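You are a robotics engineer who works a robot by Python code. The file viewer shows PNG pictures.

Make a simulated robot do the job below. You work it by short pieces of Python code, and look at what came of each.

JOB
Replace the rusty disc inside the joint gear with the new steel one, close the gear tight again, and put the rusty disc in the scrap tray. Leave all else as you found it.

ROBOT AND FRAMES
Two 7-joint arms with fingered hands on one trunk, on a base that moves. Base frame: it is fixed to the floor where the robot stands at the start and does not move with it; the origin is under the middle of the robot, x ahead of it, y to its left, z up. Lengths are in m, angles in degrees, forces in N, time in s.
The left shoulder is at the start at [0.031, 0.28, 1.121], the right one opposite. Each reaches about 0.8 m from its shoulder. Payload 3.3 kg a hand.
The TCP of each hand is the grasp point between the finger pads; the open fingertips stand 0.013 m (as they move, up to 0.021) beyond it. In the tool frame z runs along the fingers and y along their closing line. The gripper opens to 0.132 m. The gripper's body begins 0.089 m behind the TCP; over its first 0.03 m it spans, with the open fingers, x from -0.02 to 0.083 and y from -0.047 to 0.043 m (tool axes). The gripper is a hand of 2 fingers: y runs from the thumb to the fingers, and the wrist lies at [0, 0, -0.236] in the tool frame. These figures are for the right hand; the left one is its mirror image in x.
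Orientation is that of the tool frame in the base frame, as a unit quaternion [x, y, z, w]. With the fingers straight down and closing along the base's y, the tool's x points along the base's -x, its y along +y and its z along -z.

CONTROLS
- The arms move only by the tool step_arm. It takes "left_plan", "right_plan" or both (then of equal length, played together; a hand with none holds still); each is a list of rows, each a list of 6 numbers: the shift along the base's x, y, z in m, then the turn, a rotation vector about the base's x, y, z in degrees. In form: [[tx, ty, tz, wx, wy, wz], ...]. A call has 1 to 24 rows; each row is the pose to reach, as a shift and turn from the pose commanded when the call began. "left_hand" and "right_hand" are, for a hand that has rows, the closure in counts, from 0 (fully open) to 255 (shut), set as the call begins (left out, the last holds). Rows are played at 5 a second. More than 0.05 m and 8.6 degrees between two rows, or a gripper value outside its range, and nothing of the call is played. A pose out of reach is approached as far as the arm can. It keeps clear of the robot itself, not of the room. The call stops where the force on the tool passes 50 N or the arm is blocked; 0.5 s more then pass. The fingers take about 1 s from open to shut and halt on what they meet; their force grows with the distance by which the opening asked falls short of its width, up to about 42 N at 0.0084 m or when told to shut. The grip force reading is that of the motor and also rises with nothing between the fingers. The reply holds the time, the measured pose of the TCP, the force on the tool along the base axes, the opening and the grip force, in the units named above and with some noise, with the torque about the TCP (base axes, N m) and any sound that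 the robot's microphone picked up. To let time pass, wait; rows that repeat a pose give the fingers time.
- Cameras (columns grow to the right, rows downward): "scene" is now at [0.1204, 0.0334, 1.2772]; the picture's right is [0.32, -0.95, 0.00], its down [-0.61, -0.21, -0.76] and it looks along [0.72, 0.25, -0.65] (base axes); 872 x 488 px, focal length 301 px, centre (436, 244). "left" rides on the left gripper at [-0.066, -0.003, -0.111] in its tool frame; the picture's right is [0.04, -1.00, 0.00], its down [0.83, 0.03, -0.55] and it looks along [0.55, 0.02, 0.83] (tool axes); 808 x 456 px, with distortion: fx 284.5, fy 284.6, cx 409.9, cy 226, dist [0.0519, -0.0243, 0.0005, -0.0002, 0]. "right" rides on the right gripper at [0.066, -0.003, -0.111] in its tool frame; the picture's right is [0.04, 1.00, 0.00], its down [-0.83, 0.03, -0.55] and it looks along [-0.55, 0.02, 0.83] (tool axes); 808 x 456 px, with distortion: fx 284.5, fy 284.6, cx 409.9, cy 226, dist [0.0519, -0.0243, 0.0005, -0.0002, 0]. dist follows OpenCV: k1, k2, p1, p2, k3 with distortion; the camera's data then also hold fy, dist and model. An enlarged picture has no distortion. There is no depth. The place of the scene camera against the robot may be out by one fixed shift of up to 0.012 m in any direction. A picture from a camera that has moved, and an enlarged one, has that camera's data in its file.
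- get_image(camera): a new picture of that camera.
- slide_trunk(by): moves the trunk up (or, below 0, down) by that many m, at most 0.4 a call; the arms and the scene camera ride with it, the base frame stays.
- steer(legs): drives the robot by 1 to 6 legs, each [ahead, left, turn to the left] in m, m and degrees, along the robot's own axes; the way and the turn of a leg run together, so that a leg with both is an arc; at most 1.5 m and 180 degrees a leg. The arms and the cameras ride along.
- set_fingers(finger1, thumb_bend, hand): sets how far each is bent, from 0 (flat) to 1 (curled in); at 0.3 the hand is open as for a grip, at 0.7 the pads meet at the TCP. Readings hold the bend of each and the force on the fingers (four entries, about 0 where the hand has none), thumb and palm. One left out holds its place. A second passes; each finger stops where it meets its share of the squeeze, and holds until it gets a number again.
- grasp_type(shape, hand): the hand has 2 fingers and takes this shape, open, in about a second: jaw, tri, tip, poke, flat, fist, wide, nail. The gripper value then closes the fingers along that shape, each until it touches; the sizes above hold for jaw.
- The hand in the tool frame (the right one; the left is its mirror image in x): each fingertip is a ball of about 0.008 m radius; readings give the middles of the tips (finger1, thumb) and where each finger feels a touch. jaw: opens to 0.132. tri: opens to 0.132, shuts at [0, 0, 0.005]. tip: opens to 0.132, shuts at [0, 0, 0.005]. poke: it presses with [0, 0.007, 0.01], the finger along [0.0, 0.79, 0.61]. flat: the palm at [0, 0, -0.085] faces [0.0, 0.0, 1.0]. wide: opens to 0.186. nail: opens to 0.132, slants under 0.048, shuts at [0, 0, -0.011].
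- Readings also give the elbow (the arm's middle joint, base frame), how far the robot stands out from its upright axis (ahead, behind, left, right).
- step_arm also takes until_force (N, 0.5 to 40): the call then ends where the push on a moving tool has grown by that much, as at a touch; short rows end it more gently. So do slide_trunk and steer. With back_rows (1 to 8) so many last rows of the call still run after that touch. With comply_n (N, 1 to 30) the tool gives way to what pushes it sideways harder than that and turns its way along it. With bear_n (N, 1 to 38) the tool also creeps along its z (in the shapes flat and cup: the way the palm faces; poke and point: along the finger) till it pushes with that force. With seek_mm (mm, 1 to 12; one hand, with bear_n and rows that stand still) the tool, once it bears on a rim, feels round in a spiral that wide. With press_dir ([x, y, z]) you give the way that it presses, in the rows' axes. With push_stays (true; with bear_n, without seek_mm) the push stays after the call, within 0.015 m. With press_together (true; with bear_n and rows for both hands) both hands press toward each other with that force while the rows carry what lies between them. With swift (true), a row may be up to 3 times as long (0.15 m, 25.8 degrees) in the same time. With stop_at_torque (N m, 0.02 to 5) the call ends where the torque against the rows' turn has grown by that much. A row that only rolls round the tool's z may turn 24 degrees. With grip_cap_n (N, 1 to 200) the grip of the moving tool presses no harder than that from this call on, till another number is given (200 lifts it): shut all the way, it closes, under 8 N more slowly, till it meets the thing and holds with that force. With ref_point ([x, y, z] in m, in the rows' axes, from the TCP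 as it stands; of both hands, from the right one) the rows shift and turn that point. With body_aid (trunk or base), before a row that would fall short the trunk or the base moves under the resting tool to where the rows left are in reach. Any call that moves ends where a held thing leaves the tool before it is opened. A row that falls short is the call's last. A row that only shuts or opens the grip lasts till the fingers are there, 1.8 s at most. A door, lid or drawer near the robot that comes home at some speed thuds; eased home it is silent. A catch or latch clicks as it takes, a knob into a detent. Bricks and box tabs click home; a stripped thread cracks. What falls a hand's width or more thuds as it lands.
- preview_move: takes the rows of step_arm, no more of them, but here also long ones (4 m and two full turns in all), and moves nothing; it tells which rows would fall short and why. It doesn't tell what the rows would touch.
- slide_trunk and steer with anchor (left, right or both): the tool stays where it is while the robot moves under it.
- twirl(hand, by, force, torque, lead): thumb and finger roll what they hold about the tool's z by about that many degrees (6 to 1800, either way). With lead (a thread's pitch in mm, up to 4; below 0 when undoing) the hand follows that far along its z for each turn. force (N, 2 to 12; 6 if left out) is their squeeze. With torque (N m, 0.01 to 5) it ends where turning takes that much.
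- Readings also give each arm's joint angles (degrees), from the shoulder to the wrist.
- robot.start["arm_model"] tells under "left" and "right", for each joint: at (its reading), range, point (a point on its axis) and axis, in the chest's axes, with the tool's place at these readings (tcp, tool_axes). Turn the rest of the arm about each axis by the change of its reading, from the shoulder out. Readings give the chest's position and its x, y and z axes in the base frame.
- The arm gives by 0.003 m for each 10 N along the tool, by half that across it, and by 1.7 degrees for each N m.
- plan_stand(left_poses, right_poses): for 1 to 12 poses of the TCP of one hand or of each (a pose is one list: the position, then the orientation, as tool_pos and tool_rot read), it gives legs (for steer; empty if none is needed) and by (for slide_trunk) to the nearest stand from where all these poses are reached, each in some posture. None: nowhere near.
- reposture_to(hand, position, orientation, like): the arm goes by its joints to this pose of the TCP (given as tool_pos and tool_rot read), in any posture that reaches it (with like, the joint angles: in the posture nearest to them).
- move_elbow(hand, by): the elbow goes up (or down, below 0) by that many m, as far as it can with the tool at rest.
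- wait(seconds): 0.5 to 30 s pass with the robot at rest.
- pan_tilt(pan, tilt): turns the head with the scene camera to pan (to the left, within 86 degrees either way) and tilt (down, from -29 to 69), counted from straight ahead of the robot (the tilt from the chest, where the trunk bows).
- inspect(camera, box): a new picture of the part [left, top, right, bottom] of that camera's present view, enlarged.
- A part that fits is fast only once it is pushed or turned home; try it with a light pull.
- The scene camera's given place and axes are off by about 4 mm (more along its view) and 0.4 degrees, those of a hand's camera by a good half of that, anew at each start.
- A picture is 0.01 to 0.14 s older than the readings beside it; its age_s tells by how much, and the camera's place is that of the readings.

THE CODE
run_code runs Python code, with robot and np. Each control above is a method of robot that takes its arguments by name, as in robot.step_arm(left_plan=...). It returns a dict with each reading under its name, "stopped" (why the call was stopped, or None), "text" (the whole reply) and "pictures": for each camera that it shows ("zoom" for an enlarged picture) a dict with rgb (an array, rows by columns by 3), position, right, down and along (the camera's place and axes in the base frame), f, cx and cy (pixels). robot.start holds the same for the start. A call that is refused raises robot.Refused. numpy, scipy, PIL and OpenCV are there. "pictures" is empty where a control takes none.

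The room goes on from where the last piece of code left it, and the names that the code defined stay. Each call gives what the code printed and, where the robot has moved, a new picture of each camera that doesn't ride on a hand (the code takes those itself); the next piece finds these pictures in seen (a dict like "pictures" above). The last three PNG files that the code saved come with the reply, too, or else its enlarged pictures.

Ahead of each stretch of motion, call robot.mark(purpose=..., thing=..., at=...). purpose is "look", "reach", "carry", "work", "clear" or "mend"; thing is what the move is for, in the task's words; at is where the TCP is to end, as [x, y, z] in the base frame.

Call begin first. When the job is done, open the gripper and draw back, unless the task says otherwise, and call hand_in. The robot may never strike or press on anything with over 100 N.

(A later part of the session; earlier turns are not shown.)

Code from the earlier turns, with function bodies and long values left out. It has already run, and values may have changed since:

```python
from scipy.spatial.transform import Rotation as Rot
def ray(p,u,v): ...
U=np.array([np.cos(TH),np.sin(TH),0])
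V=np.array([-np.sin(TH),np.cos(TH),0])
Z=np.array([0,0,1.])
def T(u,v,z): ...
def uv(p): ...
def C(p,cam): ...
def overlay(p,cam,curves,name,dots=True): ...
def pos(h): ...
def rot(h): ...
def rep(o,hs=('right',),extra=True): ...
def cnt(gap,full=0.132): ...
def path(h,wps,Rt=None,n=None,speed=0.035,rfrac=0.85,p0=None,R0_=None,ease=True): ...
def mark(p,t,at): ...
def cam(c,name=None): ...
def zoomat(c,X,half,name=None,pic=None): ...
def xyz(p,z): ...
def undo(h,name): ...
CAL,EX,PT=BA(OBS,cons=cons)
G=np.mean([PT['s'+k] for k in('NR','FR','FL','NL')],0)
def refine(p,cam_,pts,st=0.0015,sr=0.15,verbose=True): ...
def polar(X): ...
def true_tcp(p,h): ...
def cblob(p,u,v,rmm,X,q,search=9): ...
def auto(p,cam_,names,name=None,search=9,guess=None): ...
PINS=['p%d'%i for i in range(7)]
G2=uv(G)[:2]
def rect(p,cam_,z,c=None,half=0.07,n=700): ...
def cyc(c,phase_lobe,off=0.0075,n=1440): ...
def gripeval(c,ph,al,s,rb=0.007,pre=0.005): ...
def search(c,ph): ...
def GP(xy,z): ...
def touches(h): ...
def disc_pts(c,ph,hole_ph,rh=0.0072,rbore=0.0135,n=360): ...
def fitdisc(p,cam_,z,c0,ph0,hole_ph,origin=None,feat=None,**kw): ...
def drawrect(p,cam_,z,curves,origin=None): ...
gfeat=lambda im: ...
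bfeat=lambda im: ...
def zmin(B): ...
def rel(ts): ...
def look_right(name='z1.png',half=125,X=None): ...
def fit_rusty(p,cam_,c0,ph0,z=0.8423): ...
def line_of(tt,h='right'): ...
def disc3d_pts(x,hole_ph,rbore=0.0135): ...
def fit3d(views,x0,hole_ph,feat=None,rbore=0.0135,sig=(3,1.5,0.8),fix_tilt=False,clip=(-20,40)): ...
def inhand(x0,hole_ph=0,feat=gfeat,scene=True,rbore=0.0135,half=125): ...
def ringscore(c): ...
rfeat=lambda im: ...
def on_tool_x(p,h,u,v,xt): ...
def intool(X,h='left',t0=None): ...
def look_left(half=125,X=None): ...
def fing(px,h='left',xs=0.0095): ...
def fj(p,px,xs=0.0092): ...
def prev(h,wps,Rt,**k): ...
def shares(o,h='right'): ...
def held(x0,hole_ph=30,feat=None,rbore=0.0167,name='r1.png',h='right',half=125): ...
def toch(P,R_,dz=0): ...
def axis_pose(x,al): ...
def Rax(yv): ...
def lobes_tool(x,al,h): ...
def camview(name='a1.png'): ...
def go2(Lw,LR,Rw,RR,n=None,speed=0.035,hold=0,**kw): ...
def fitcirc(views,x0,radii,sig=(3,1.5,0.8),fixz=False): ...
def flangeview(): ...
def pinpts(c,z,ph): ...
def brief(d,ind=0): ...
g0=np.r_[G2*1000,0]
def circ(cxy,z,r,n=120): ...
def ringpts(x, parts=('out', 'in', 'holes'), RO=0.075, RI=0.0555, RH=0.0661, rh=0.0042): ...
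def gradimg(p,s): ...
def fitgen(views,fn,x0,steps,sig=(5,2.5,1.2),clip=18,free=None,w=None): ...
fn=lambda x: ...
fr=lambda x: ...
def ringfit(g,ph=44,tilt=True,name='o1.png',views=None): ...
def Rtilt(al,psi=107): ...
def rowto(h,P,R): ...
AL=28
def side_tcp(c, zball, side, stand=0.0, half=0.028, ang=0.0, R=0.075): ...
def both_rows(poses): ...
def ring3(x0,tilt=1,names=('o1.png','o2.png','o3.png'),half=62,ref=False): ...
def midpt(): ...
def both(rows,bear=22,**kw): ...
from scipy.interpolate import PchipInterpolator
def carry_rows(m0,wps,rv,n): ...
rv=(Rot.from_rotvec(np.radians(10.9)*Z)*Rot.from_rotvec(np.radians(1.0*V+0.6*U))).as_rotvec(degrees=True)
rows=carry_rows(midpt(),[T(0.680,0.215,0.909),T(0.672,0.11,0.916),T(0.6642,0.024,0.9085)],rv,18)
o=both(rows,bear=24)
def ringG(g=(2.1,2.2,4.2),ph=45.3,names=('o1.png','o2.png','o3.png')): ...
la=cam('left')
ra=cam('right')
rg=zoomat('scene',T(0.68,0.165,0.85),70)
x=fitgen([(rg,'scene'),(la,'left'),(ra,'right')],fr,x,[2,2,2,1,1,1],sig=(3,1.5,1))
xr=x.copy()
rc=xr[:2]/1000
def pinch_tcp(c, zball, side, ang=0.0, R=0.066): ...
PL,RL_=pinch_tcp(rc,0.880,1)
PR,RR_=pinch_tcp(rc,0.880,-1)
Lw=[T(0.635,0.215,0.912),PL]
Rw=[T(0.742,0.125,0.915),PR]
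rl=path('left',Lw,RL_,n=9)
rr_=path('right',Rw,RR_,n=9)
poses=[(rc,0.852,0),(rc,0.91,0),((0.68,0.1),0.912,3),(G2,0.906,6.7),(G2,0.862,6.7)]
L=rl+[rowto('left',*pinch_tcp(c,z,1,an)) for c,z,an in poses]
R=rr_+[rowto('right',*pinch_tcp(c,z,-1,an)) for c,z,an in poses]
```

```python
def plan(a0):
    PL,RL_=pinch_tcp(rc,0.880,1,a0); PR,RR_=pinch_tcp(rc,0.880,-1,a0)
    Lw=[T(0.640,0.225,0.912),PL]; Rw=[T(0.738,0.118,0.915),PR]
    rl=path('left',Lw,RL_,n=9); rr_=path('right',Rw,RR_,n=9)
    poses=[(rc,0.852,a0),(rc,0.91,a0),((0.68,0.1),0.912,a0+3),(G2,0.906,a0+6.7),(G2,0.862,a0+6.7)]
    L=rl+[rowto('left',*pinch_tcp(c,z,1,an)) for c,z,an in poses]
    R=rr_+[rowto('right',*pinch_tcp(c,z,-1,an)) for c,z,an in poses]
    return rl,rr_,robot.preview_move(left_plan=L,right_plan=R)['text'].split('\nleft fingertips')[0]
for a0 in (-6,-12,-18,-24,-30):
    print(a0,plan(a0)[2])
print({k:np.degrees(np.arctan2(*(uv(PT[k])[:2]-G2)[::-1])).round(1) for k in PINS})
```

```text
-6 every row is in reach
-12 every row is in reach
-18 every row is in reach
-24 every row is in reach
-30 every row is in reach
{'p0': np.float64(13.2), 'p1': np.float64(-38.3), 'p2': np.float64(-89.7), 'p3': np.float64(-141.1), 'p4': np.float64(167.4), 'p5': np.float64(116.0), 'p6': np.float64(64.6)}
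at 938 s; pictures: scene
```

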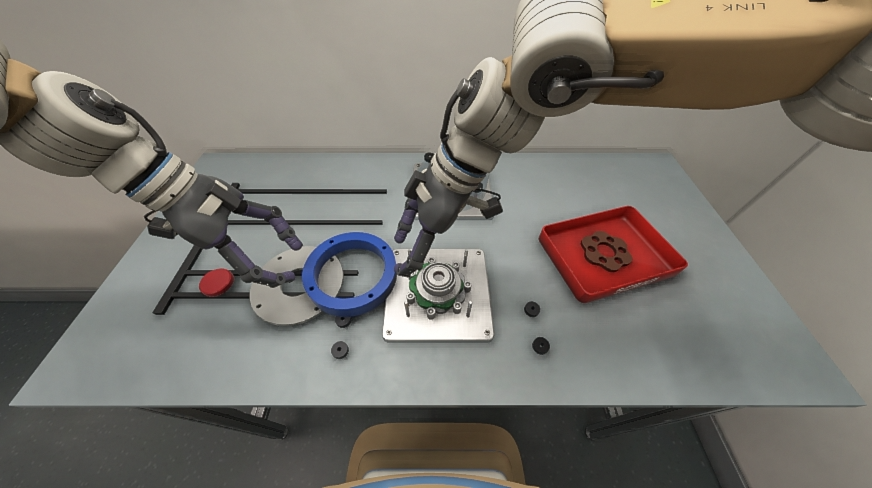

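```python
A0=-13
rl,rr_,txt=plan(A0); print(txt)
mark('mend','blue ring',pinch_tcp(rc,0.852,1,A0)[0])
o=robot.step_arm(left_plan=rl,right_plan=rr_,left_hand=cnt(0.032,0.186),right_hand=cnt(0.032)); rep(o,('left','right'))
def pinchview(x0,names=('o1.png','o2.png','o3.png'),tilt=0):
    la=cam('left'); ra=cam('right'); rg=zoomat('scene',T(x0[0]/1000,x0[1]/1000,x0[2]/1000-0.005),70)
    out={}
    for h,p_,n_ in (('left',la,names[0]),('right',ra,names[1])):
        x=fitgen([(p_,h)],fr,x0,[2,2,2,0,tilt,tilt],sig=(4,2,1))
        bm=uv(pos(h)+0.005*rot(h).apply([0,0,1]))*1000
        d=bm[:2]-x[:2]; ztop=x[2]+np.tan(np.radians(x[4]))*d[0]+np.tan(np.radians(x[5]))*d[1]
        print(h,x.round(1),'ball mid r %.1f ang %.1f under top %.1f'%(np.hypot(*d),np.degrees(np.arctan2(d[1],d[0])),ztop-bm[2]))
        out[h]=x
        if n_: overlay(p_,h,fr(x),n_)
    if names[2]: overlay(rg,'scene',fr(np.array(x0,float)),names[2])
    return out
pv=pinchview(xr)
```

```text
every row is in reach
t 940.9 stopped: None
  > left joints allow a turn about the tool's z of: [150.0, -200.0]
  > right joints allow a turn about the tool's z of: [200.0, -100.0]
  > stops so far: 2, the hardest at 76 N
  left uvz [0.6272 0.1856 0.8832] yaw 94.0 zaxis [-0.103 -0.458 -0.883] F [0.9, -0.6, 1.0] Tq [0.04, -0.01, 0.03] gap 0.0335 grip 0.0 [0.1, 0.0, 0.1, 0.0, 0.0, 0.0]
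    tips [[-0.0008, 0.0246, 0.0048], [-0.0004, -0.0255, 0.0037]] q [111.2, 44.5, -110.6, 120.0, -51.3, 19.8, -22.9]
  right uvz [0.7545 0.1509 0.8846] yaw 94.3 zaxis [ 0.107  0.457 -0.883] F [2.0, 0.6, -0.1] Tq [0.01, 0.05, 0.0] gap 0.0308 grip 0.0 [0.0, 0.0, 0.1, 0.1, 0.0, 0.0]
    tips [[0.0004, 0.0242, 0.0046], [0.0003, -0.0253, 0.0052]] q [103.2, -12.7, -105.6, 59.5, -50.2, 17.8, 4.5]
left [691.4 171.  860.1  38.6  -0.1   1.8] ball mid r 65.8 ang 169.2 under top -18.1
right [689.9 170.  861.   38.6  -0.1   1.8] ball mid r 67.3 ang -14.5 under top -19.9
at 941 s; pictures: scene, o1.png, o2.png, o3.png
```

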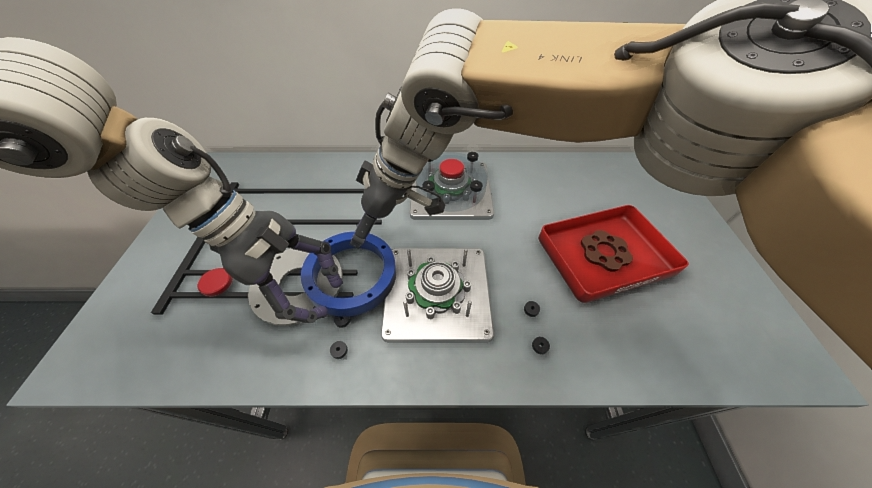

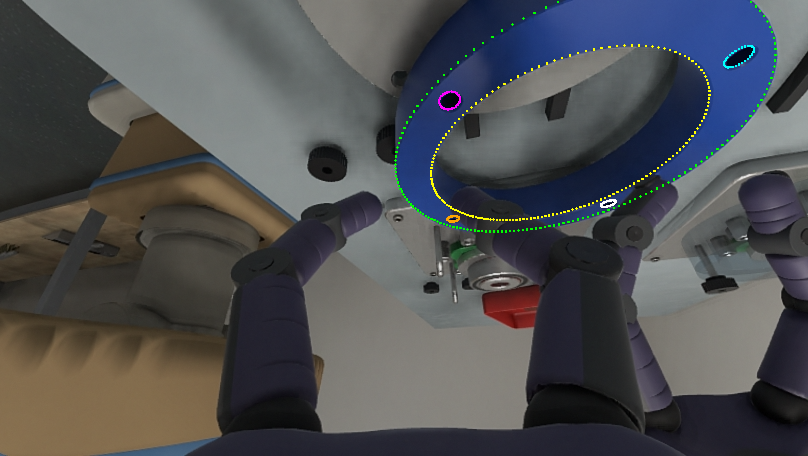

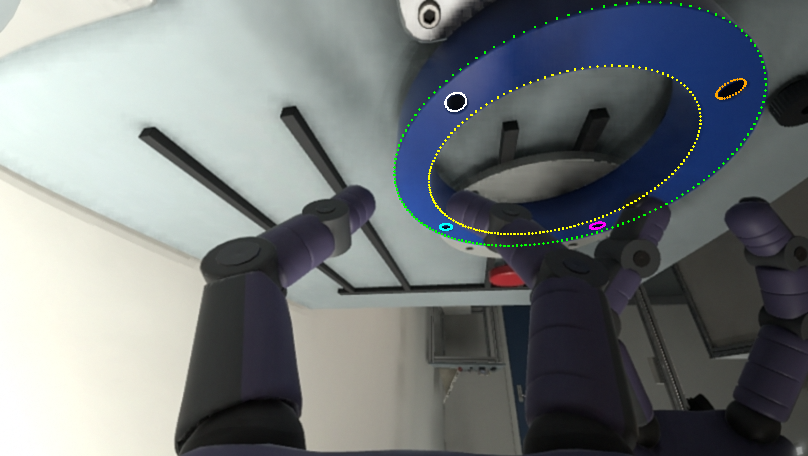

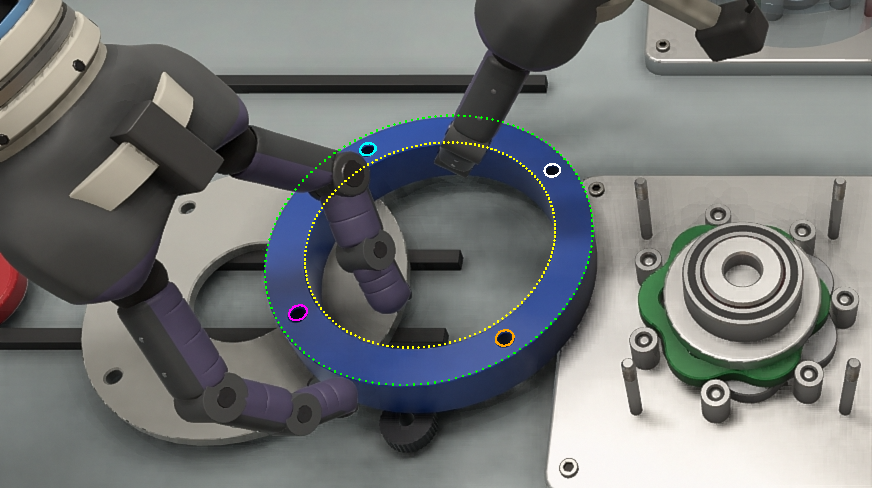

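```python
def pinch_delta(h,x,ang,depth):
    bm=uv(pos(h)+0.005*rot(h).apply([0,0,1]))*1000
    d=66*np.array([np.cos(np.radians(ang)),np.sin(np.radians(ang))])
    zt=x[2]+np.tan(np.radians(x[4]))*d[0]+np.tan(np.radians(x[5]))*d[1]
    return T(*((np.r_[x[:2]+d,zt-depth]-bm)/1000))
dL=pinch_delta('left',pv['left'],180+A0,9); dR=pinch_delta('right',pv['right'],A0,9); print(uv(dL),uv(dR))
def down_rows(d,n=6):
    out=[]
    for i in range(1,n+1):
        t=i/n; e=t*t*(3-2*t); k=min(1,t*2.5)
        out.append([d[0]*k,d[1]*k,d[2]*e,0,0,0])
    return out
o=robot.step_arm(left_plan=down_rows(dL),right_plan=down_rows(dR),until_force=8); rep(o,('left','right'))
pv=pinchview(xr)
```

```text
[ 0.0004  0.0025 -0.0271] [-0.0009  0.002  -0.0288]
t 942.9 stopped: None
  > left joints allow a turn about the tool's z of: [150.0, -200.0]
  > right joints allow a turn about the tool's z of: [210.0, -100.0]
  > stops so far: 2, the hardest at 76 N
  left uvz [0.6273 0.1886 0.8565] yaw 94.0 zaxis [-0.103 -0.458 -0.883] F [0.6, -0.1, -0.4] Tq [-0.05, -0.01, 0.01] gap 0.0335 grip 0.0 [0.0, 0.0, 0.0, 0.0, 0.0, 0.0]
    tips [[-0.0008, 0.0246, 0.0048], [-0.0004, -0.0255, 0.0037]] q [107.2, 44.5, -112.1, 118.8, -49.8, 16.4, -26.0]
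  right uvz [0.7528 0.1534 0.8559] yaw 94.4 zaxis [ 0.105  0.456 -0.884] F [-0.2, -0.4, 0.3] Tq [0.01, 0.01, 0.02] gap 0.0308 grip 0.0 [0.0, 0.1, 0.0, 0.1, 0.1, 0.1]
    tips [[0.0004, 0.0242, 0.0046], [0.0003, -0.0253, 0.0052]] q [99.6, -13.2, -107.3, 58.5, -48.1, 15.7, 3.2]
left [692.  170.6 859.6  38.6  -0.1   1.8] ball mid r 67.1 ang 166.4 under top 8.1
right [690.7 170.6 859.7  38.6  -0.1   1.8] ball mid r 64.4 ang -13.3 under top 7.6
at 943 s; pictures: scene, o1.png, o2.png, o3.png
```

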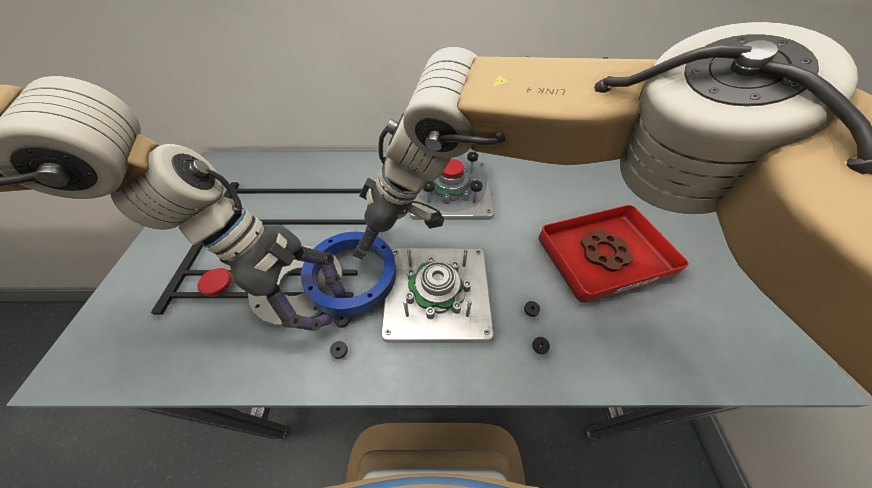

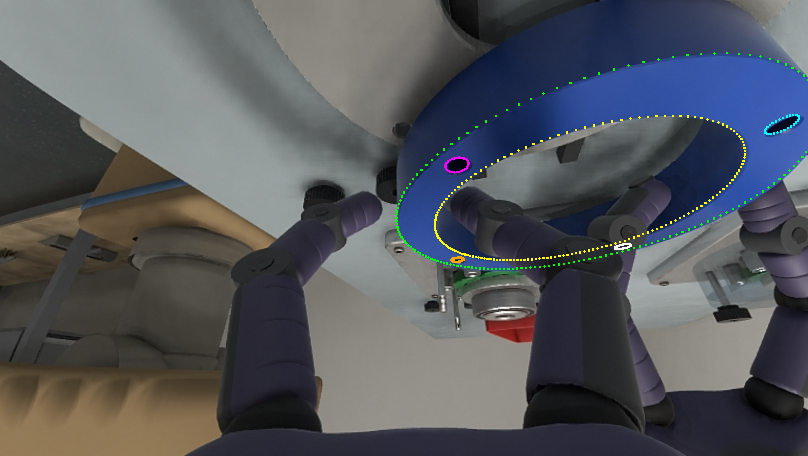

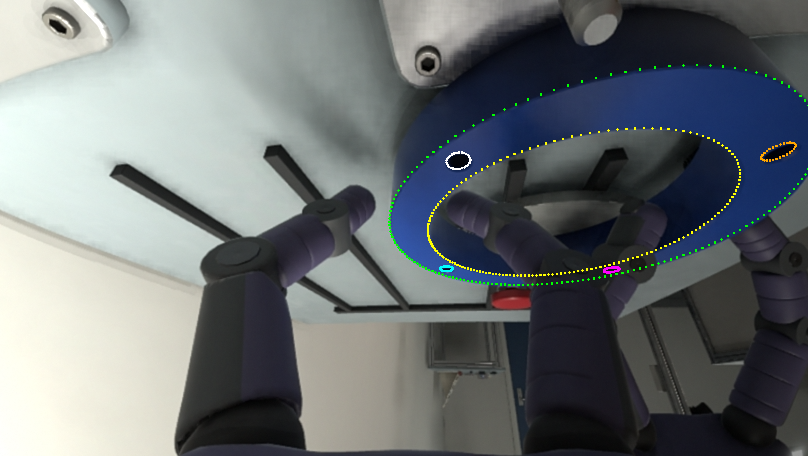

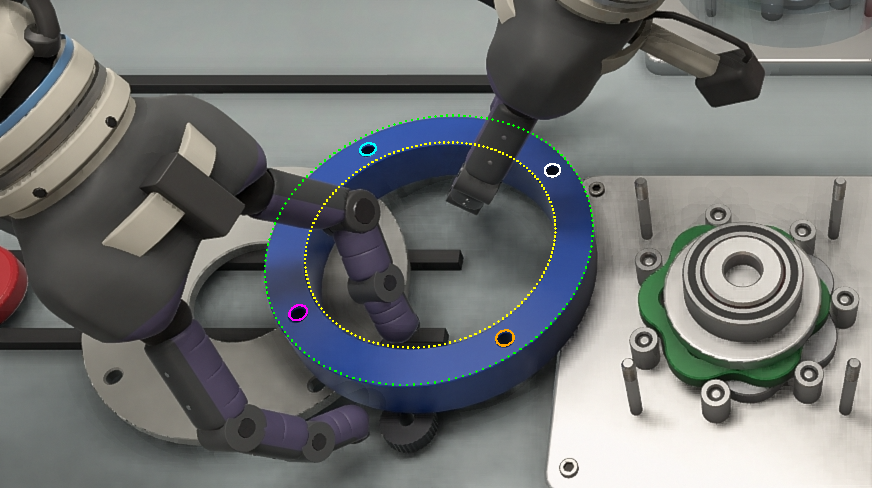

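```python
o=robot.step_arm(left_plan=[[0]*6]*4,right_plan=[[0]*6]*4,left_hand=255,right_hand=255,grip_cap_n=25); rep(o,('left','right'))
def both2(rows,**kw):
    rows=[list(map(float,r_)) for r_ in rows]
    o=robot.step_arm(left_plan=rows,right_plan=rows,ref_point=list(midpt()-pos('right')),**kw)
    rep(o,('left','right')); print('mid',uv(midpt()).round(4),'sumF',uv(np.array(o['left_wrist_force'])+np.array(o['right_wrist_force'])).round(1))
    return o
x,la,ra,rg=ring3(xr,names=(None,None,None),half=70); print('rel',(x[:3]-uv(midpt())*1000).round(1))
if min(o[h+'_finger forces'][i] for h in ('left','right') for i in (0,4))>12:
    mark('carry','blue ring',pinch_tcp(G2,0.865,1,A0+6.7)[0])
    o=both2([[0,0,z,0,0,0] for z in (0.001,0.004,0.008,0.011,0.012,0.012)])
    x,la,ra,rg=ring3(x+[0,0,11,0,0,0],half=70); print('rel',(x[:3]-uv(midpt())*1000).round(1))
```

```text
t 945.3 stopped: None
  > left_mean force: [0.04, 0.04, 0.12]
  > left_touch: [[0.0006, 0.009, 0.0041], [0.0001, -0.0087, 0.0036]]
  > right_mean force: [0.36, 0.01, 0.1]
  > right_touch: [[-0.0001, 0.0095, 0.005], [0.0001, -0.0082, 0.0055]]
  > left joints allow a turn about the tool's z of: [150.0, -200.0]
  > right joints allow a turn about the tool's z of: [210.0, -100.0]
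  > stops so far: 2, the hardest at 76 N
  left uvz [0.6278 0.1876 0.8557] yaw 94.0 zaxis [-0.103 -0.458 -0.883] F [0.5, -0.4, 0.2] Tq [-0.02, 0.01, -0.03] gap 0.0149 grip 25.1 [21.3, 0.0, 0.0, 0.1, 21.5, 0.1]
    tips [[0.0005, 0.0133, 0.0042], [-0.0005, -0.013, 0.0042]] q [107.1, 44.4, -112.2, 118.8, -49.7, 16.4, -26.0]
  right uvz [0.7526 0.1533 0.8537] yaw 94.4 zaxis [ 0.102  0.457 -0.883] F [-0.8, 0.1, 0.1] Tq [0.01, 0.02, -0.02] gap 0.011 grip 25.0 [23.5, 0.0, 0.0, 0.1, 23.3, 0.0]
    tips [[0.0003, 0.0142, 0.0047], [-0.0001, -0.0136, 0.0034]] q [99.5, -13.2, -107.3, 58.6, -48.1, 15.6, 3.3]
scene [689.83 171.48 861.54  38.37  -0.09   1.38]
all [690.53 172.   859.99  38.27  -0.38   1.71]
rel [0.3 1.5 5.3]
t 946.6 stopped: None
  > left_touch: [[0.0003, 0.0095, 0.0043], [0.0001, -0.0073, 0.0039]]
  > right_touch: [[-0.0002, 0.0092, 0.0044], [-0.0001, -0.008, 0.0037]]
  > left joints allow a turn about the tool's z of: [150.0, -200.0]
  > right joints allow a turn about the tool's z of: [210.0, -100.0]
  > stops so far: 2, the hardest at 76 N
  left uvz [0.6269 0.1879 0.8673] yaw 94.0 zaxis [-0.103 -0.458 -0.883] F [-0.1, 0.1, -2.8] Tq [0.02, 0.0, 0.0] gap 0.015 grip 25.1 [21.5, 0.0, 0.1, 0.1, 22.4, 0.0]
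    tips [[0.0005, 0.0133, 0.0042], [-0.0005, -0.013, 0.0042]] q [108.7, 44.7, -111.2, 119.4, -50.7, 17.7, -24.8]
  right uvz [0.7544 0.1532 0.8671] yaw 94.4 zaxis [ 0.105  0.456 -0.884] F [-0.5, 0.6, -2.4] Tq [-0.03, 0.01, -0.02] gap 0.011 grip 24.9 [24.3, 0.1, 0.1, 0.0, 23.4, 0.0]
    tips [[0.0003, 0.0142, 0.0047], [-0.0001, -0.0136, 0.0034]] q [101.1, -13.1, -106.4, 58.7, -49.1, 16.6, 3.6]
mid [0.6906 0.1706 0.8672] sumF [-0.4  0.8 -5.2]
scene [690.48 171.63 873.73  38.91   0.41   1.47]
all [690.85 171.5  872.53  38.8   -0.01   1.84]
rel [0.2 0.9 5.3]
at 947 s; pictures: scene, o1.png, o2.png, o3.png
```

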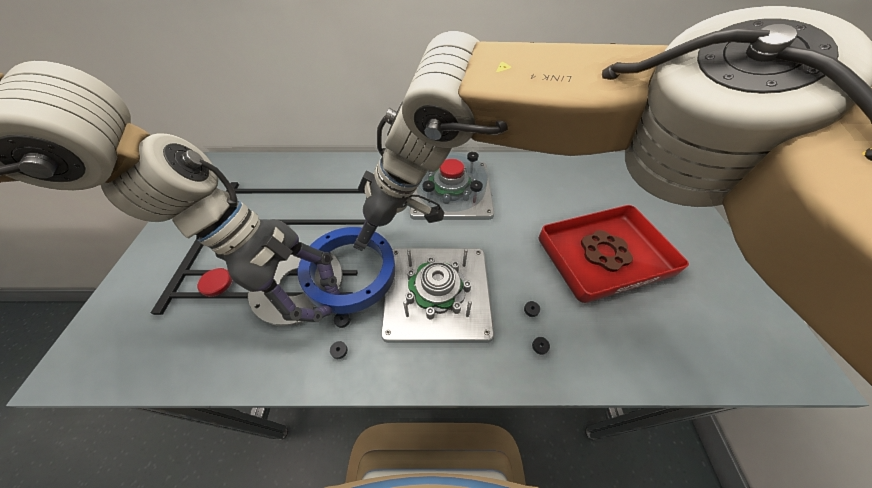

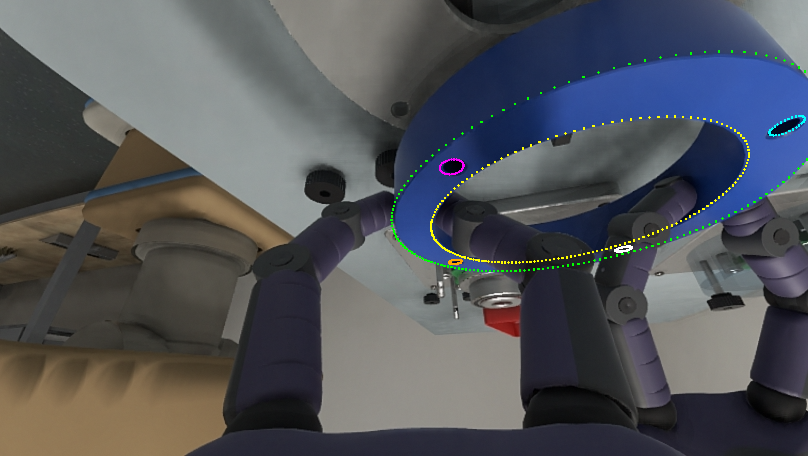

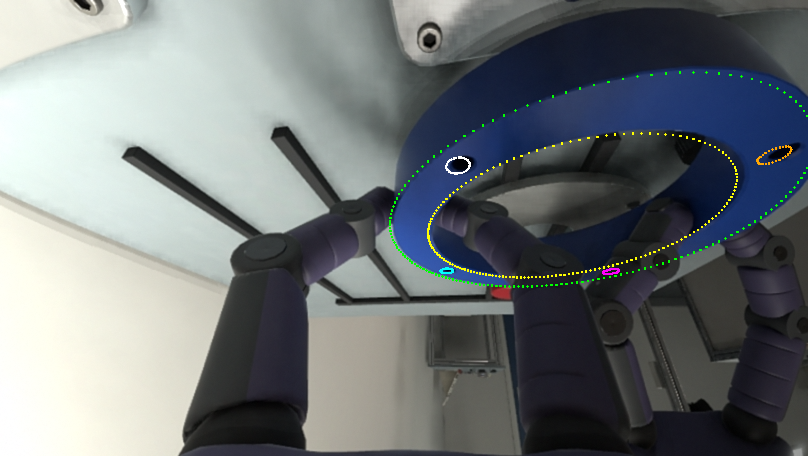

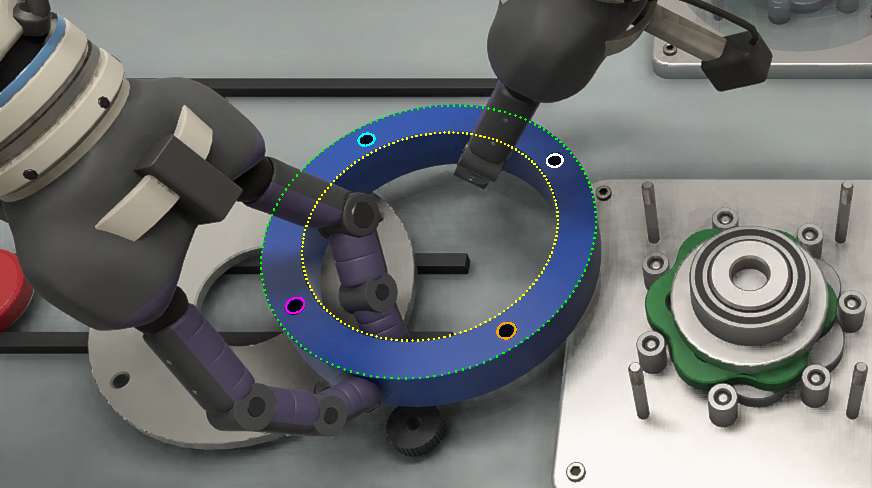

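```python
rv=(Rot.from_rotvec(np.radians(6.45)*Z)*Rot.from_rotvec(np.radians(-1.65*U+0.2*V))).as_rotvec(degrees=True)
rows=carry_rows(midpt(),[T(0.6906,0.170,0.895),T(0.688,0.155,0.912),T(0.678,0.095,0.914),T(0.6662,0.0253,0.9075)],rv,24)
o=both2(rows)
x,la,ra,rg=ringG(g=(0.2,0.9,5.5))
```

```text
t 952.3 stopped: None
  > left_touch: [[-0.0003, 0.0088, 0.0038], [-0.0004, -0.0084, 0.0042]]
  > right_touch: [[-0.0006, 0.0084, 0.0048], [0.0002, -0.0084, 0.0041]]
  > left joints allow a turn about the tool's z of: [180.0, -170.0]
  > right joints allow a turn about the tool's z of: [180.0, -190.0]
  > stops so far: 2, the hardest at 76 N
  left uvz [0.6007 0.0351 0.9084] yaw 100.3 zaxis [-0.058 -0.488 -0.871] F [-0.1, 0.2, -3.0] Tq [0.04, 0.02, 0.03] gap 0.0148 grip 25.1 [22.2, 0.0, 0.0, 0.0, 22.9, 0.1]
    tips [[0.0005, 0.0133, 0.0042], [-0.0005, -0.013, 0.0042]] q [108.5, 20.2, -100.5, 119.7, -48.5, 7.7, 7.1]
  right uvz [0.7315 0.0142 0.9078] yaw 100.7 zaxis [ 0.051  0.444 -0.895] F [-1.3, 0.3, -2.4] Tq [-0.04, 0.07, 0.0] gap 0.0113 grip 24.4 [24.9, 0.1, 0.0, 0.1, 24.3, 0.0]
    tips [[0.0003, 0.0142, 0.0047], [-0.0001, -0.0136, 0.0034]] q [108.0, 14.6, -103.9, 90.7, -52.4, 16.5, -0.4]
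mid [0.6661 0.0247 0.9081] sumF [-1.2  0.9 -5.4]
refine scene [ 0.5 -0.5  0.2] [-0.02 -0.04  0.02] res 1.56
{'p0': 0.3, 'p1': 0.7, 'p2': 1.0, 'p3': 1.8, 'p6': 0.5}
scene [  0.53  -0.87 914.4   45.49  -0.47   0.01]
all [  0.12  -1.2  914.59  45.5   -0.64  -0.01] rel [0.3 0.3 6.5]
at 952 s; pictures: scene, o1.png, o2.png, o3.png
```

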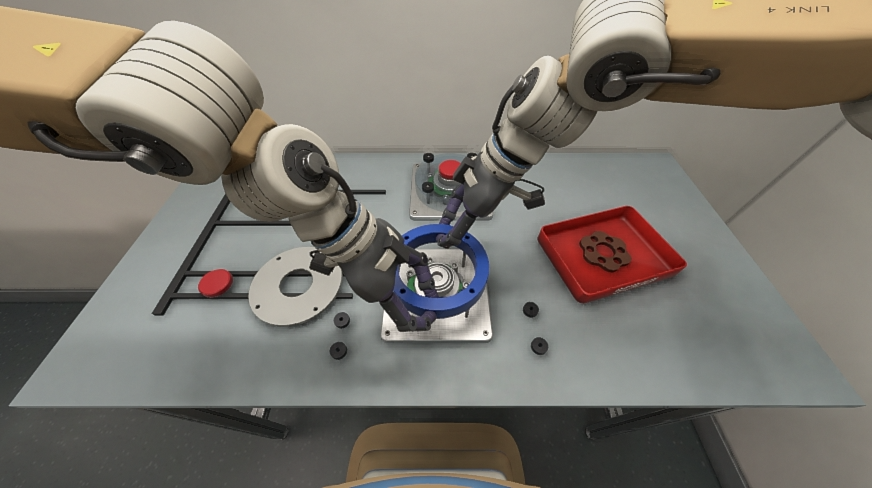

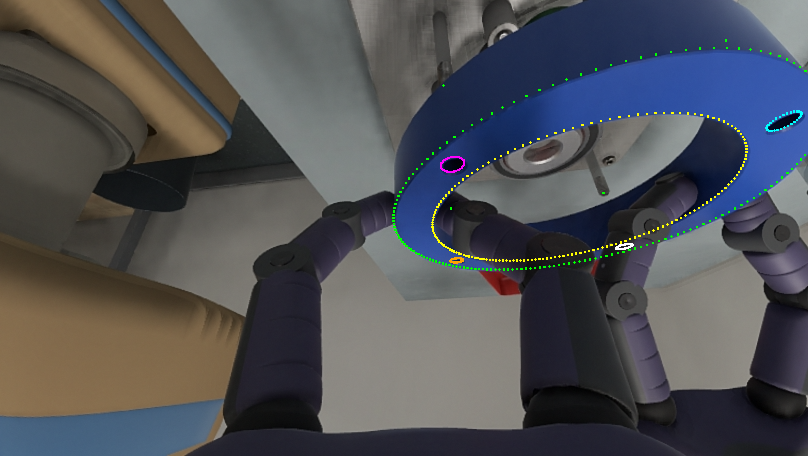

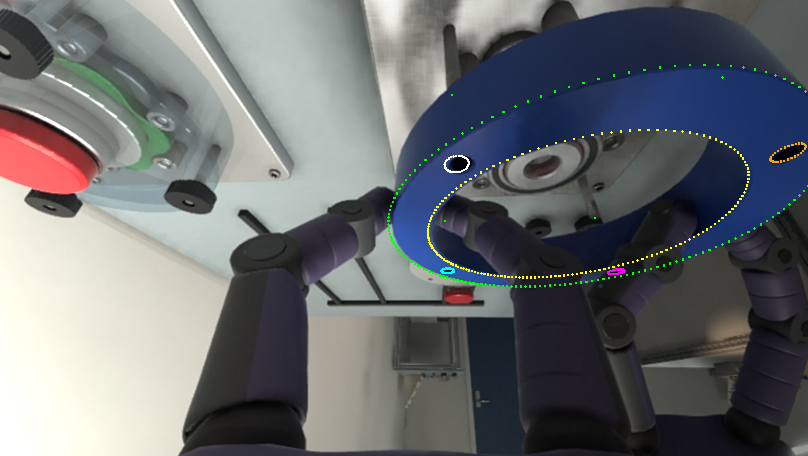

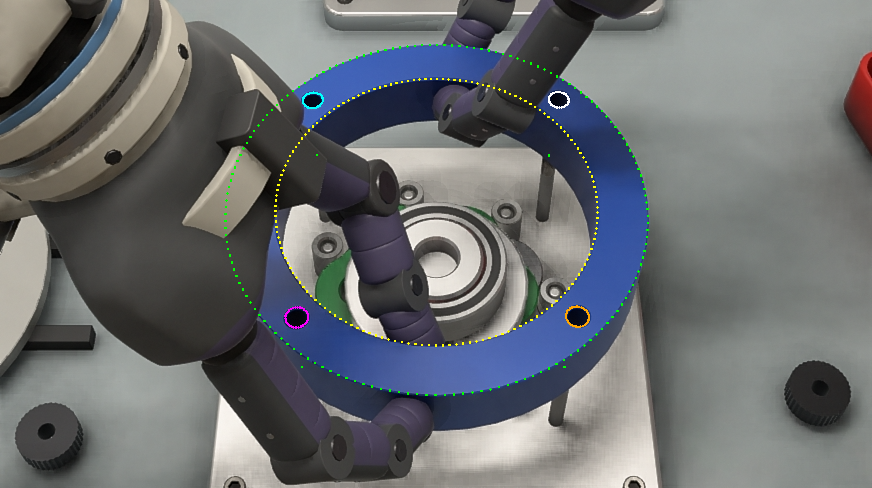

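```python
n=14
rows=[[*((0.001*V-0.0002*U)*min(1,i/2)-0.032*Z*i/n),0,0,0] for i in range(1,n+1)]
o=both2(rows,until_force=5)
x,la,ra,rg=ringG(g=(0.3,0.3,6.3))
```

```text
t 955.5 stopped: None
  > left_touch: [[-0.0001, 0.009, 0.0035], [0.0003, -0.0078, 0.0038]]
  > right_touch: [[-0.0003, 0.0092, 0.0046], [-0.0002, -0.0074, 0.0038]]
  > left joints allow a turn about the tool's z of: [180.0, -170.0]
  > right joints allow a turn about the tool's z of: [190.0, -190.0]
  > stops so far: 2, the hardest at 76 N
  left uvz [0.602  0.0363 0.8756] yaw 100.4 zaxis [-0.055 -0.491 -0.869] F [0.6, -0.4, -2.6] Tq [-0.02, 0.01, -0.03] gap 0.0147 grip 24.8 [22.5, 0.1, 0.0, 0.0, 22.7, 0.0]
    tips [[0.0005, 0.0133, 0.0042], [-0.0005, -0.013, 0.0042]] q [103.8, 19.9, -103.2, 118.9, -47.2, 3.1, 3.5]
  right uvz [0.7316 0.016  0.8756] yaw 100.7 zaxis [ 0.051  0.444 -0.895] F [1.2, 2.0, -1.8] Tq [-0.04, -0.02, 0.0] gap 0.0115 grip 25.1 [23.7, 0.0, 0.0, 0.0, 26.0, 0.0]
    tips [[0.0005, 0.0128, 0.0045], [-0.0001, -0.0136, 0.0034]] q [104.1, 14.4, -105.4, 90.6, -50.3, 12.8, -1.8]
mid [0.6668 0.0261 0.8756] sumF [ 2.2  1.  -4.4]
refine scene [ 0.  -0.3 -0. ] [ 0.01 -0.05 -0.02] res 1.08
{'sNR': 0.3, 'sNL': 0.7, 'sFR': 1.0, 'sFL': 0.5, 'p0': 1.1, 'p1': 0.4, 'p2': 0.7, 'p5': 0.7}
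scene [ -0.55   0.57 882.65  44.82  -0.22  -1.82]
all [ -0.09   0.85 881.19  44.61   0.04  -2.75] rel [-0.6  0.9  5.6]
at 956 s; pictures: scene, o1.png, o2.png, o3.png
```

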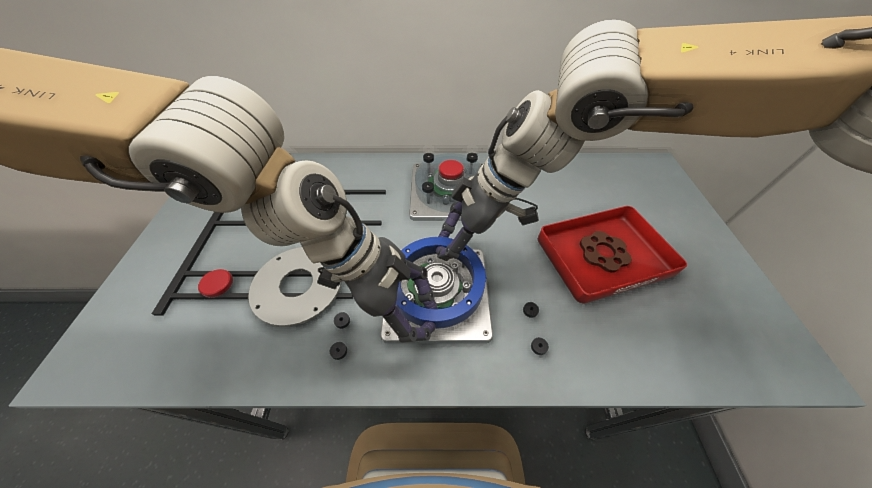

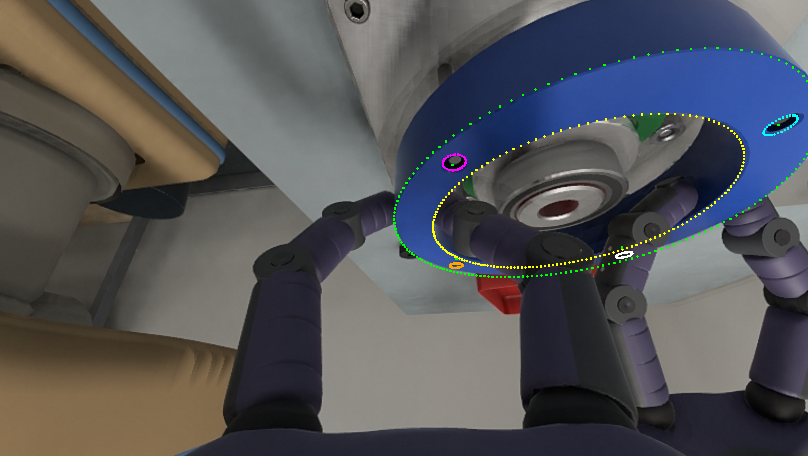

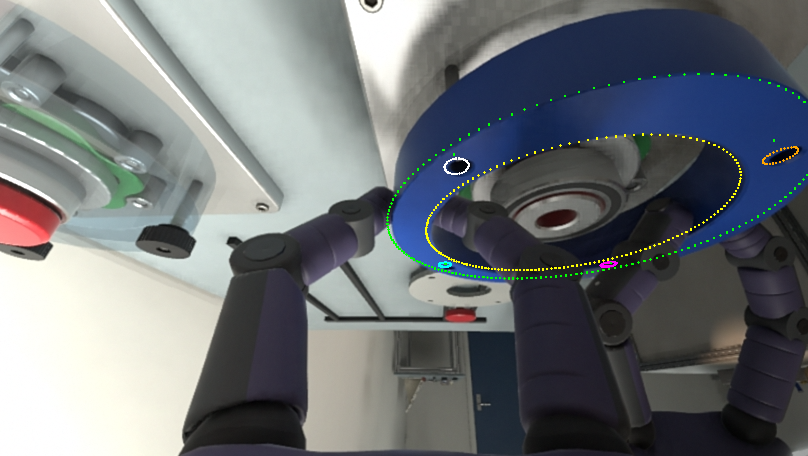

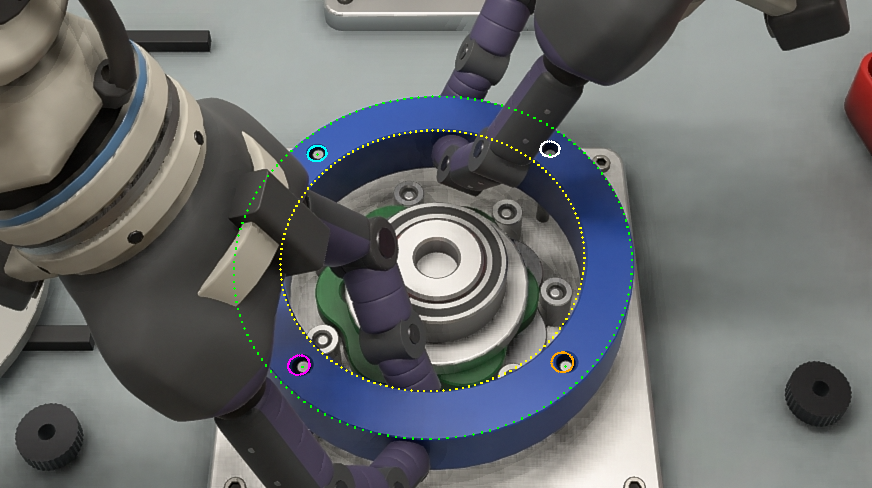

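```python
def toolpt(p,h,px,py,xt):
    q=C(p,h); d=ray(q,px,py); 
    d=np.asarray(d[1] if isinstance(d,tuple) else d)
    Ri=rot(h).inv(); o_=Ri.apply(np.array(q['position'])-pos(h)); dd=Ri.apply(d)
    s=(xt-o_[0])/dd[0]; return o_+s*dd
for xt in (0.009,0.011):
    print('left DIP in',toolpt(la,'left',475,213,-xt).round(4),'out',toolpt(la,'left',339,210,-xt).round(4),'PIP in',toolpt(la,'left',555,247,-xt).round(4))
    print('right DIP in',toolpt(ra,'right',487,213,xt).round(4),'out',toolpt(ra,'right',349,211,xt).round(4),'PIP in',toolpt(ra,'right',545,250,xt).round(4))
def clear(h,dip,dz,op=0):
    best=9
    for xx in np.linspace(-0.011,0.011,7):
        for a_ in np.linspace(0,2*np.pi,36):
            P=pos(h)+rot(h).apply([xx,dip[1]+np.sign(dip[1])*op+0.0095*np.cos(a_),dip[2]+0.0095*np.sin(a_)])+dz*Z
            w=uv(P); r_=np.hypot(*(w[:2]-G2-[-0.0007,-0.0008]))
            a1,b1=r_-0.027,w[2]-0.8763
            best=min(best,np.hypot(max(a1,0),max(b1,0)) if max(a1,b1)>0 else max(a1,b1))
    return best*1000
dl=toolpt(la,'left',475,213,-0.010); dr=toolpt(ra,'right',487,213,0.010)
for dz in (0,-0.003,-0.005,-0.007,-0.009):
    print(dz,[round(clear(h,d_,dz,op),1) for h,d_ in (('left',dl),('right',dr)) for op in (0,0.003,0.005)])
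```

```text
left DIP in [-0.009  -0.0233 -0.0156] out [-0.009   0.0325 -0.009 ] PIP in [-0.009  -0.0446 -0.0387]
right DIP in [ 0.009   0.0304 -0.0158] out [ 0.009  -0.0222 -0.018 ] PIP in [ 0.009   0.0439 -0.0379]
left DIP in [-0.011  -0.0226 -0.0189] out [-0.011   0.0314 -0.0125] PIP in [-0.011  -0.0431 -0.0412]
right DIP in [ 0.011   0.0292 -0.0192] out [ 0.011  -0.0214 -0.0214] PIP in [ 0.011   0.0423 -0.0405]
0 [np.float64(11.8), np.float64(9.6), np.float64(8.1), np.float64(8.3), np.float64(6.3), np.float64(5.0)]
-0.003 [np.float64(10.2), np.float64(7.8), np.float64(6.3), np.float64(6.4), np.float64(4.3), np.float64(2.9)]
-0.005 [np.float64(9.3), np.float64(6.8), np.float64(5.2), np.float64(5.2), np.float64(3.1), np.float64(1.6)]
-0.007 [np.float64(8.4), np.float64(5.8), np.float64(4.1), np.float64(4.2), np.float64(1.8), np.float64(0.7)]
-0.009 [np.float64(7.6), np.float64(4.9), np.float64(3.2), np.float64(3.1), np.float64(0.7), np.float64(-0.3)]
at 956 s; pictures: none, as the robot has not moved
```

```python
rows=[[0,0,-0.0085*i/4,0,0,0.0] for i in range(1,5)]
o=both2(rows,until_force=4)
mark('clear','blue ring',pos('left')+0.04*Z)
o=robot.step_arm(left_plan=[[0]*6]*3,right_plan=[[0]*6]*3,left_hand=cnt(0.0215,0.186),right_hand=cnt(0.0215)); rep(o,('left','right'))
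print([l for l in o['text'].split('\n') if 'sound' in l.lower() or 'heard' in l.lower()])
x,la,ra,rg=ringG(g=(0,0,-6.5))
```

```text
t 956.7 stopped: None
  > left_touch: [[0.0001, 0.0094, 0.0046], [-0.0001, -0.0076, 0.0044]]
  > right_touch: [[-0.0004, 0.0088, 0.0047], [0.0004, -0.0085, 0.0037]]
  > left joints allow a turn about the tool's z of: [180.0, -170.0]
  > right joints allow a turn about the tool's z of: [190.0, -190.0]
  > stops so far: 2, the hardest at 76 N
  left uvz [0.6011 0.0363 0.8685] yaw 100.5 zaxis [-0.054 -0.49  -0.87 ] F [-0.6, 0.0, -2.5] Tq [0.02, 0.03, -0.02] gap 0.0146 grip 25.0 [22.8, 0.1, 0.0, 0.0, 22.9, 0.0]
    tips [[0.0005, 0.0133, 0.0042], [-0.0005, -0.013, 0.0042]] q [103.5, 19.4, -105.0, 118.6, -45.6, 2.2, 2.9]
  right uvz [0.7318 0.0154 0.8685] yaw 100.7 zaxis [ 0.051  0.444 -0.895] F [2.5, 0.0, -2.8] Tq [0.04, -0.05, -0.04] gap 0.0116 grip 25.4 [23.8, 0.1, 0.0, 0.0, 26.2, 0.1]
    tips [[0.0005, 0.0128, 0.0045], [-0.0001, -0.0136, 0.0034]] q [103.1, 14.3, -105.8, 90.4, -49.8, 12.0, -2.4]
mid [0.6664 0.0258 0.8685] sumF [ 1.8 -0.6 -5.3]
t 958.3 stopped: None
  > left_mean force: [0.18, 0.24, -0.71]
  > right_mean force: [1.82, 0.26, -0.39]
  > right_touch: [[0.0, 0.0403, -0.0058], -]
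  > left joints allow a turn about the tool's z of: [180.0, -170.0]
  > right joints allow a turn about the tool's z of: [190.0, -190.0]
  > stops so far: 2, the hardest at 76 N
  left uvz [0.601  0.036  0.8682] yaw 100.6 zaxis [-0.052 -0.492 -0.869] F [-0.2, -0.7, 0.2] Tq [0.0, -0.04, 0.01] gap 0.0215 grip 0.1 [0.0, 0.1, 0.0, 0.1, 0.0, 0.0]
    tips [[-0.0007, 0.0188, 0.0048], [-0.0002, -0.019, 0.0034]] q [103.4, 19.4, -105.0, 118.5, -45.6, 2.2, 2.8]
  right uvz [0.7318 0.0157 0.8683] yaw 100.7 zaxis [ 0.051  0.444 -0.895] F [2.1, 0.7, -0.1] Tq [0.01, 0.02, 0.05] gap 0.0208 grip 0.0 [2.3, 0.0, 0.0, 0.0, 0.1, 0.1]
    tips [[0.0009, 0.0172, 0.0044], [0.0, -0.0194, 0.0055]] q [103.0, 14.1, -105.8, 90.0, -49.8, 12.2, -2.5]
[]
refine scene [ 0.2 -0.2 -0.1] [-0.01 -0.05  0.  ] res 0.6
{'sNR': 0.5, 'sNL': 0.6, 'p2': 0.4, 'p3': 0.4, 'p5': 0.4}
scene [ -0.05   0.44 860.29  45.53  -0.1    0.19]
all [ -0.59   0.35 859.93  45.33  -0.67  -1.27] rel [-0.6  0.7 -8.3]
at 958 s; pictures: scene, o1.png, o2.png, o3.png
```

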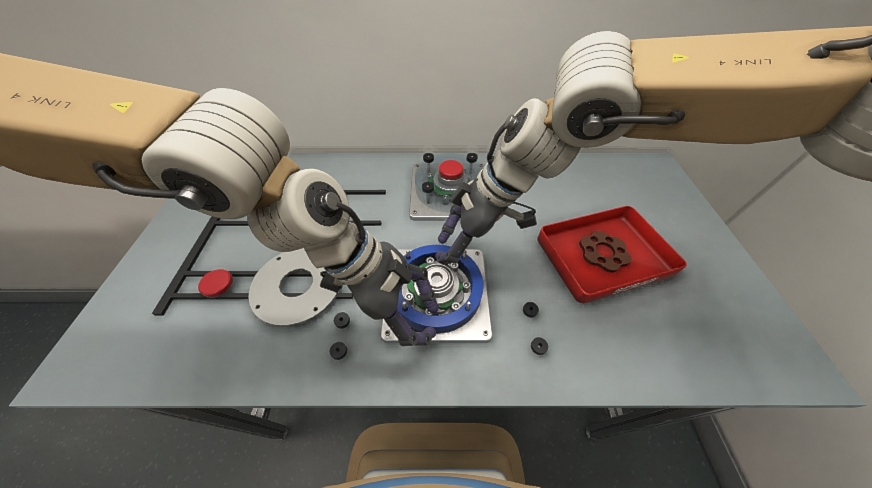

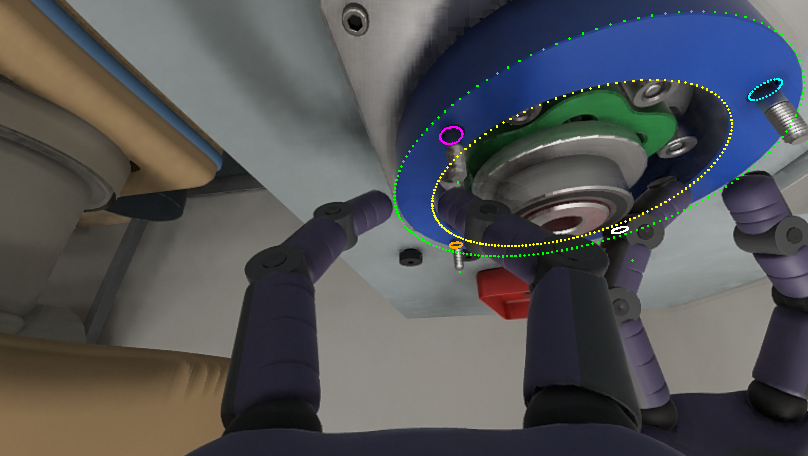

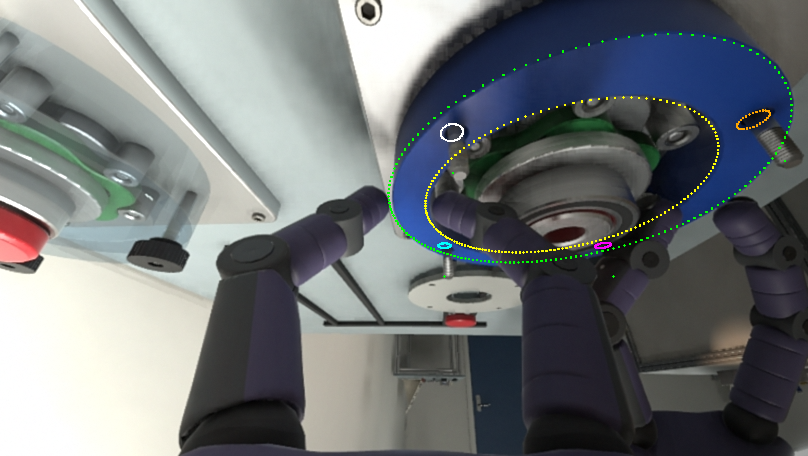

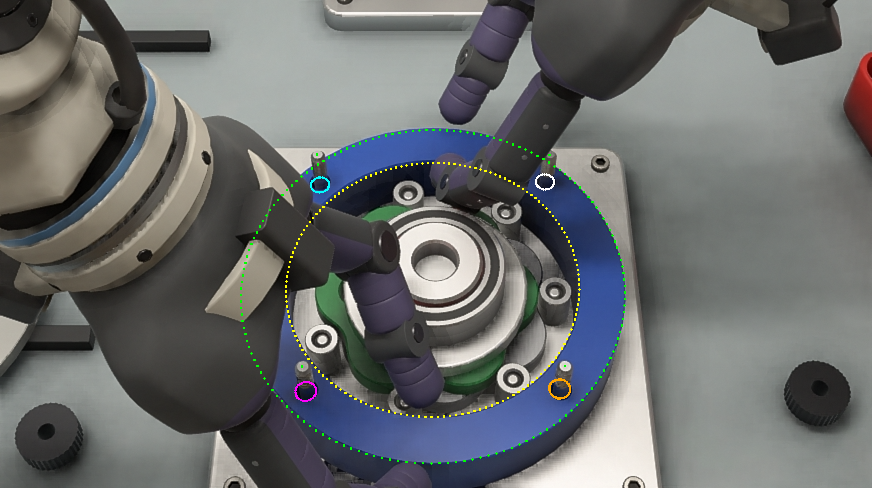

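```python
def hubfit(p=None,x0=(-0.7,-0.8),name='o1.png'):
    c1=zoomat('scene',xyz(G,0.868),48)
    auto(c1,'scene',['sNR','sNL','sFR','sFL']+PINS,search=10)
    xh,cv2_=fitcirc([(c1,'scene')],g0+[*x0,878.5],[(0.0165,0),(0.009,0)],fixz=True);print('hub',(xh-g0).round(2))
    xb,cv=fitcirc([(c1,'scene')],g0+[*(xh-g0)[:2],876.3],[(0.0245,0),(0.0208,0)],fixz=True);print('bearing',(xb-g0).round(2))
    if name: overlay(c1,'scene',list(cv)+list(cv2_),name)
    return xh-g0,xb-g0,c1
xh,xb,c1=hubfit(x0=(-2,0))
cvp=zoomat('scene',T(0.675,0.263,0.834),62,'o2.png')
```

```text
refine scene [ 0.3 -0.1 -0.6] [-0.05 -0.07  0.05] res 1.7999999999999998
{'sNR': 0.7, 'sNL': 0.5, 'sFL': 2.0, 'p0': 0.9, 'p1': 0.4, 'p2': 0.6, 'p3': 0.5, 'p5': 0.8}
hub [ -2.61  -0.63 878.5 ]
bearing [ -2.69  -0.6  876.3 ]
at 958 s; pictures: o1.png, o2.png
```

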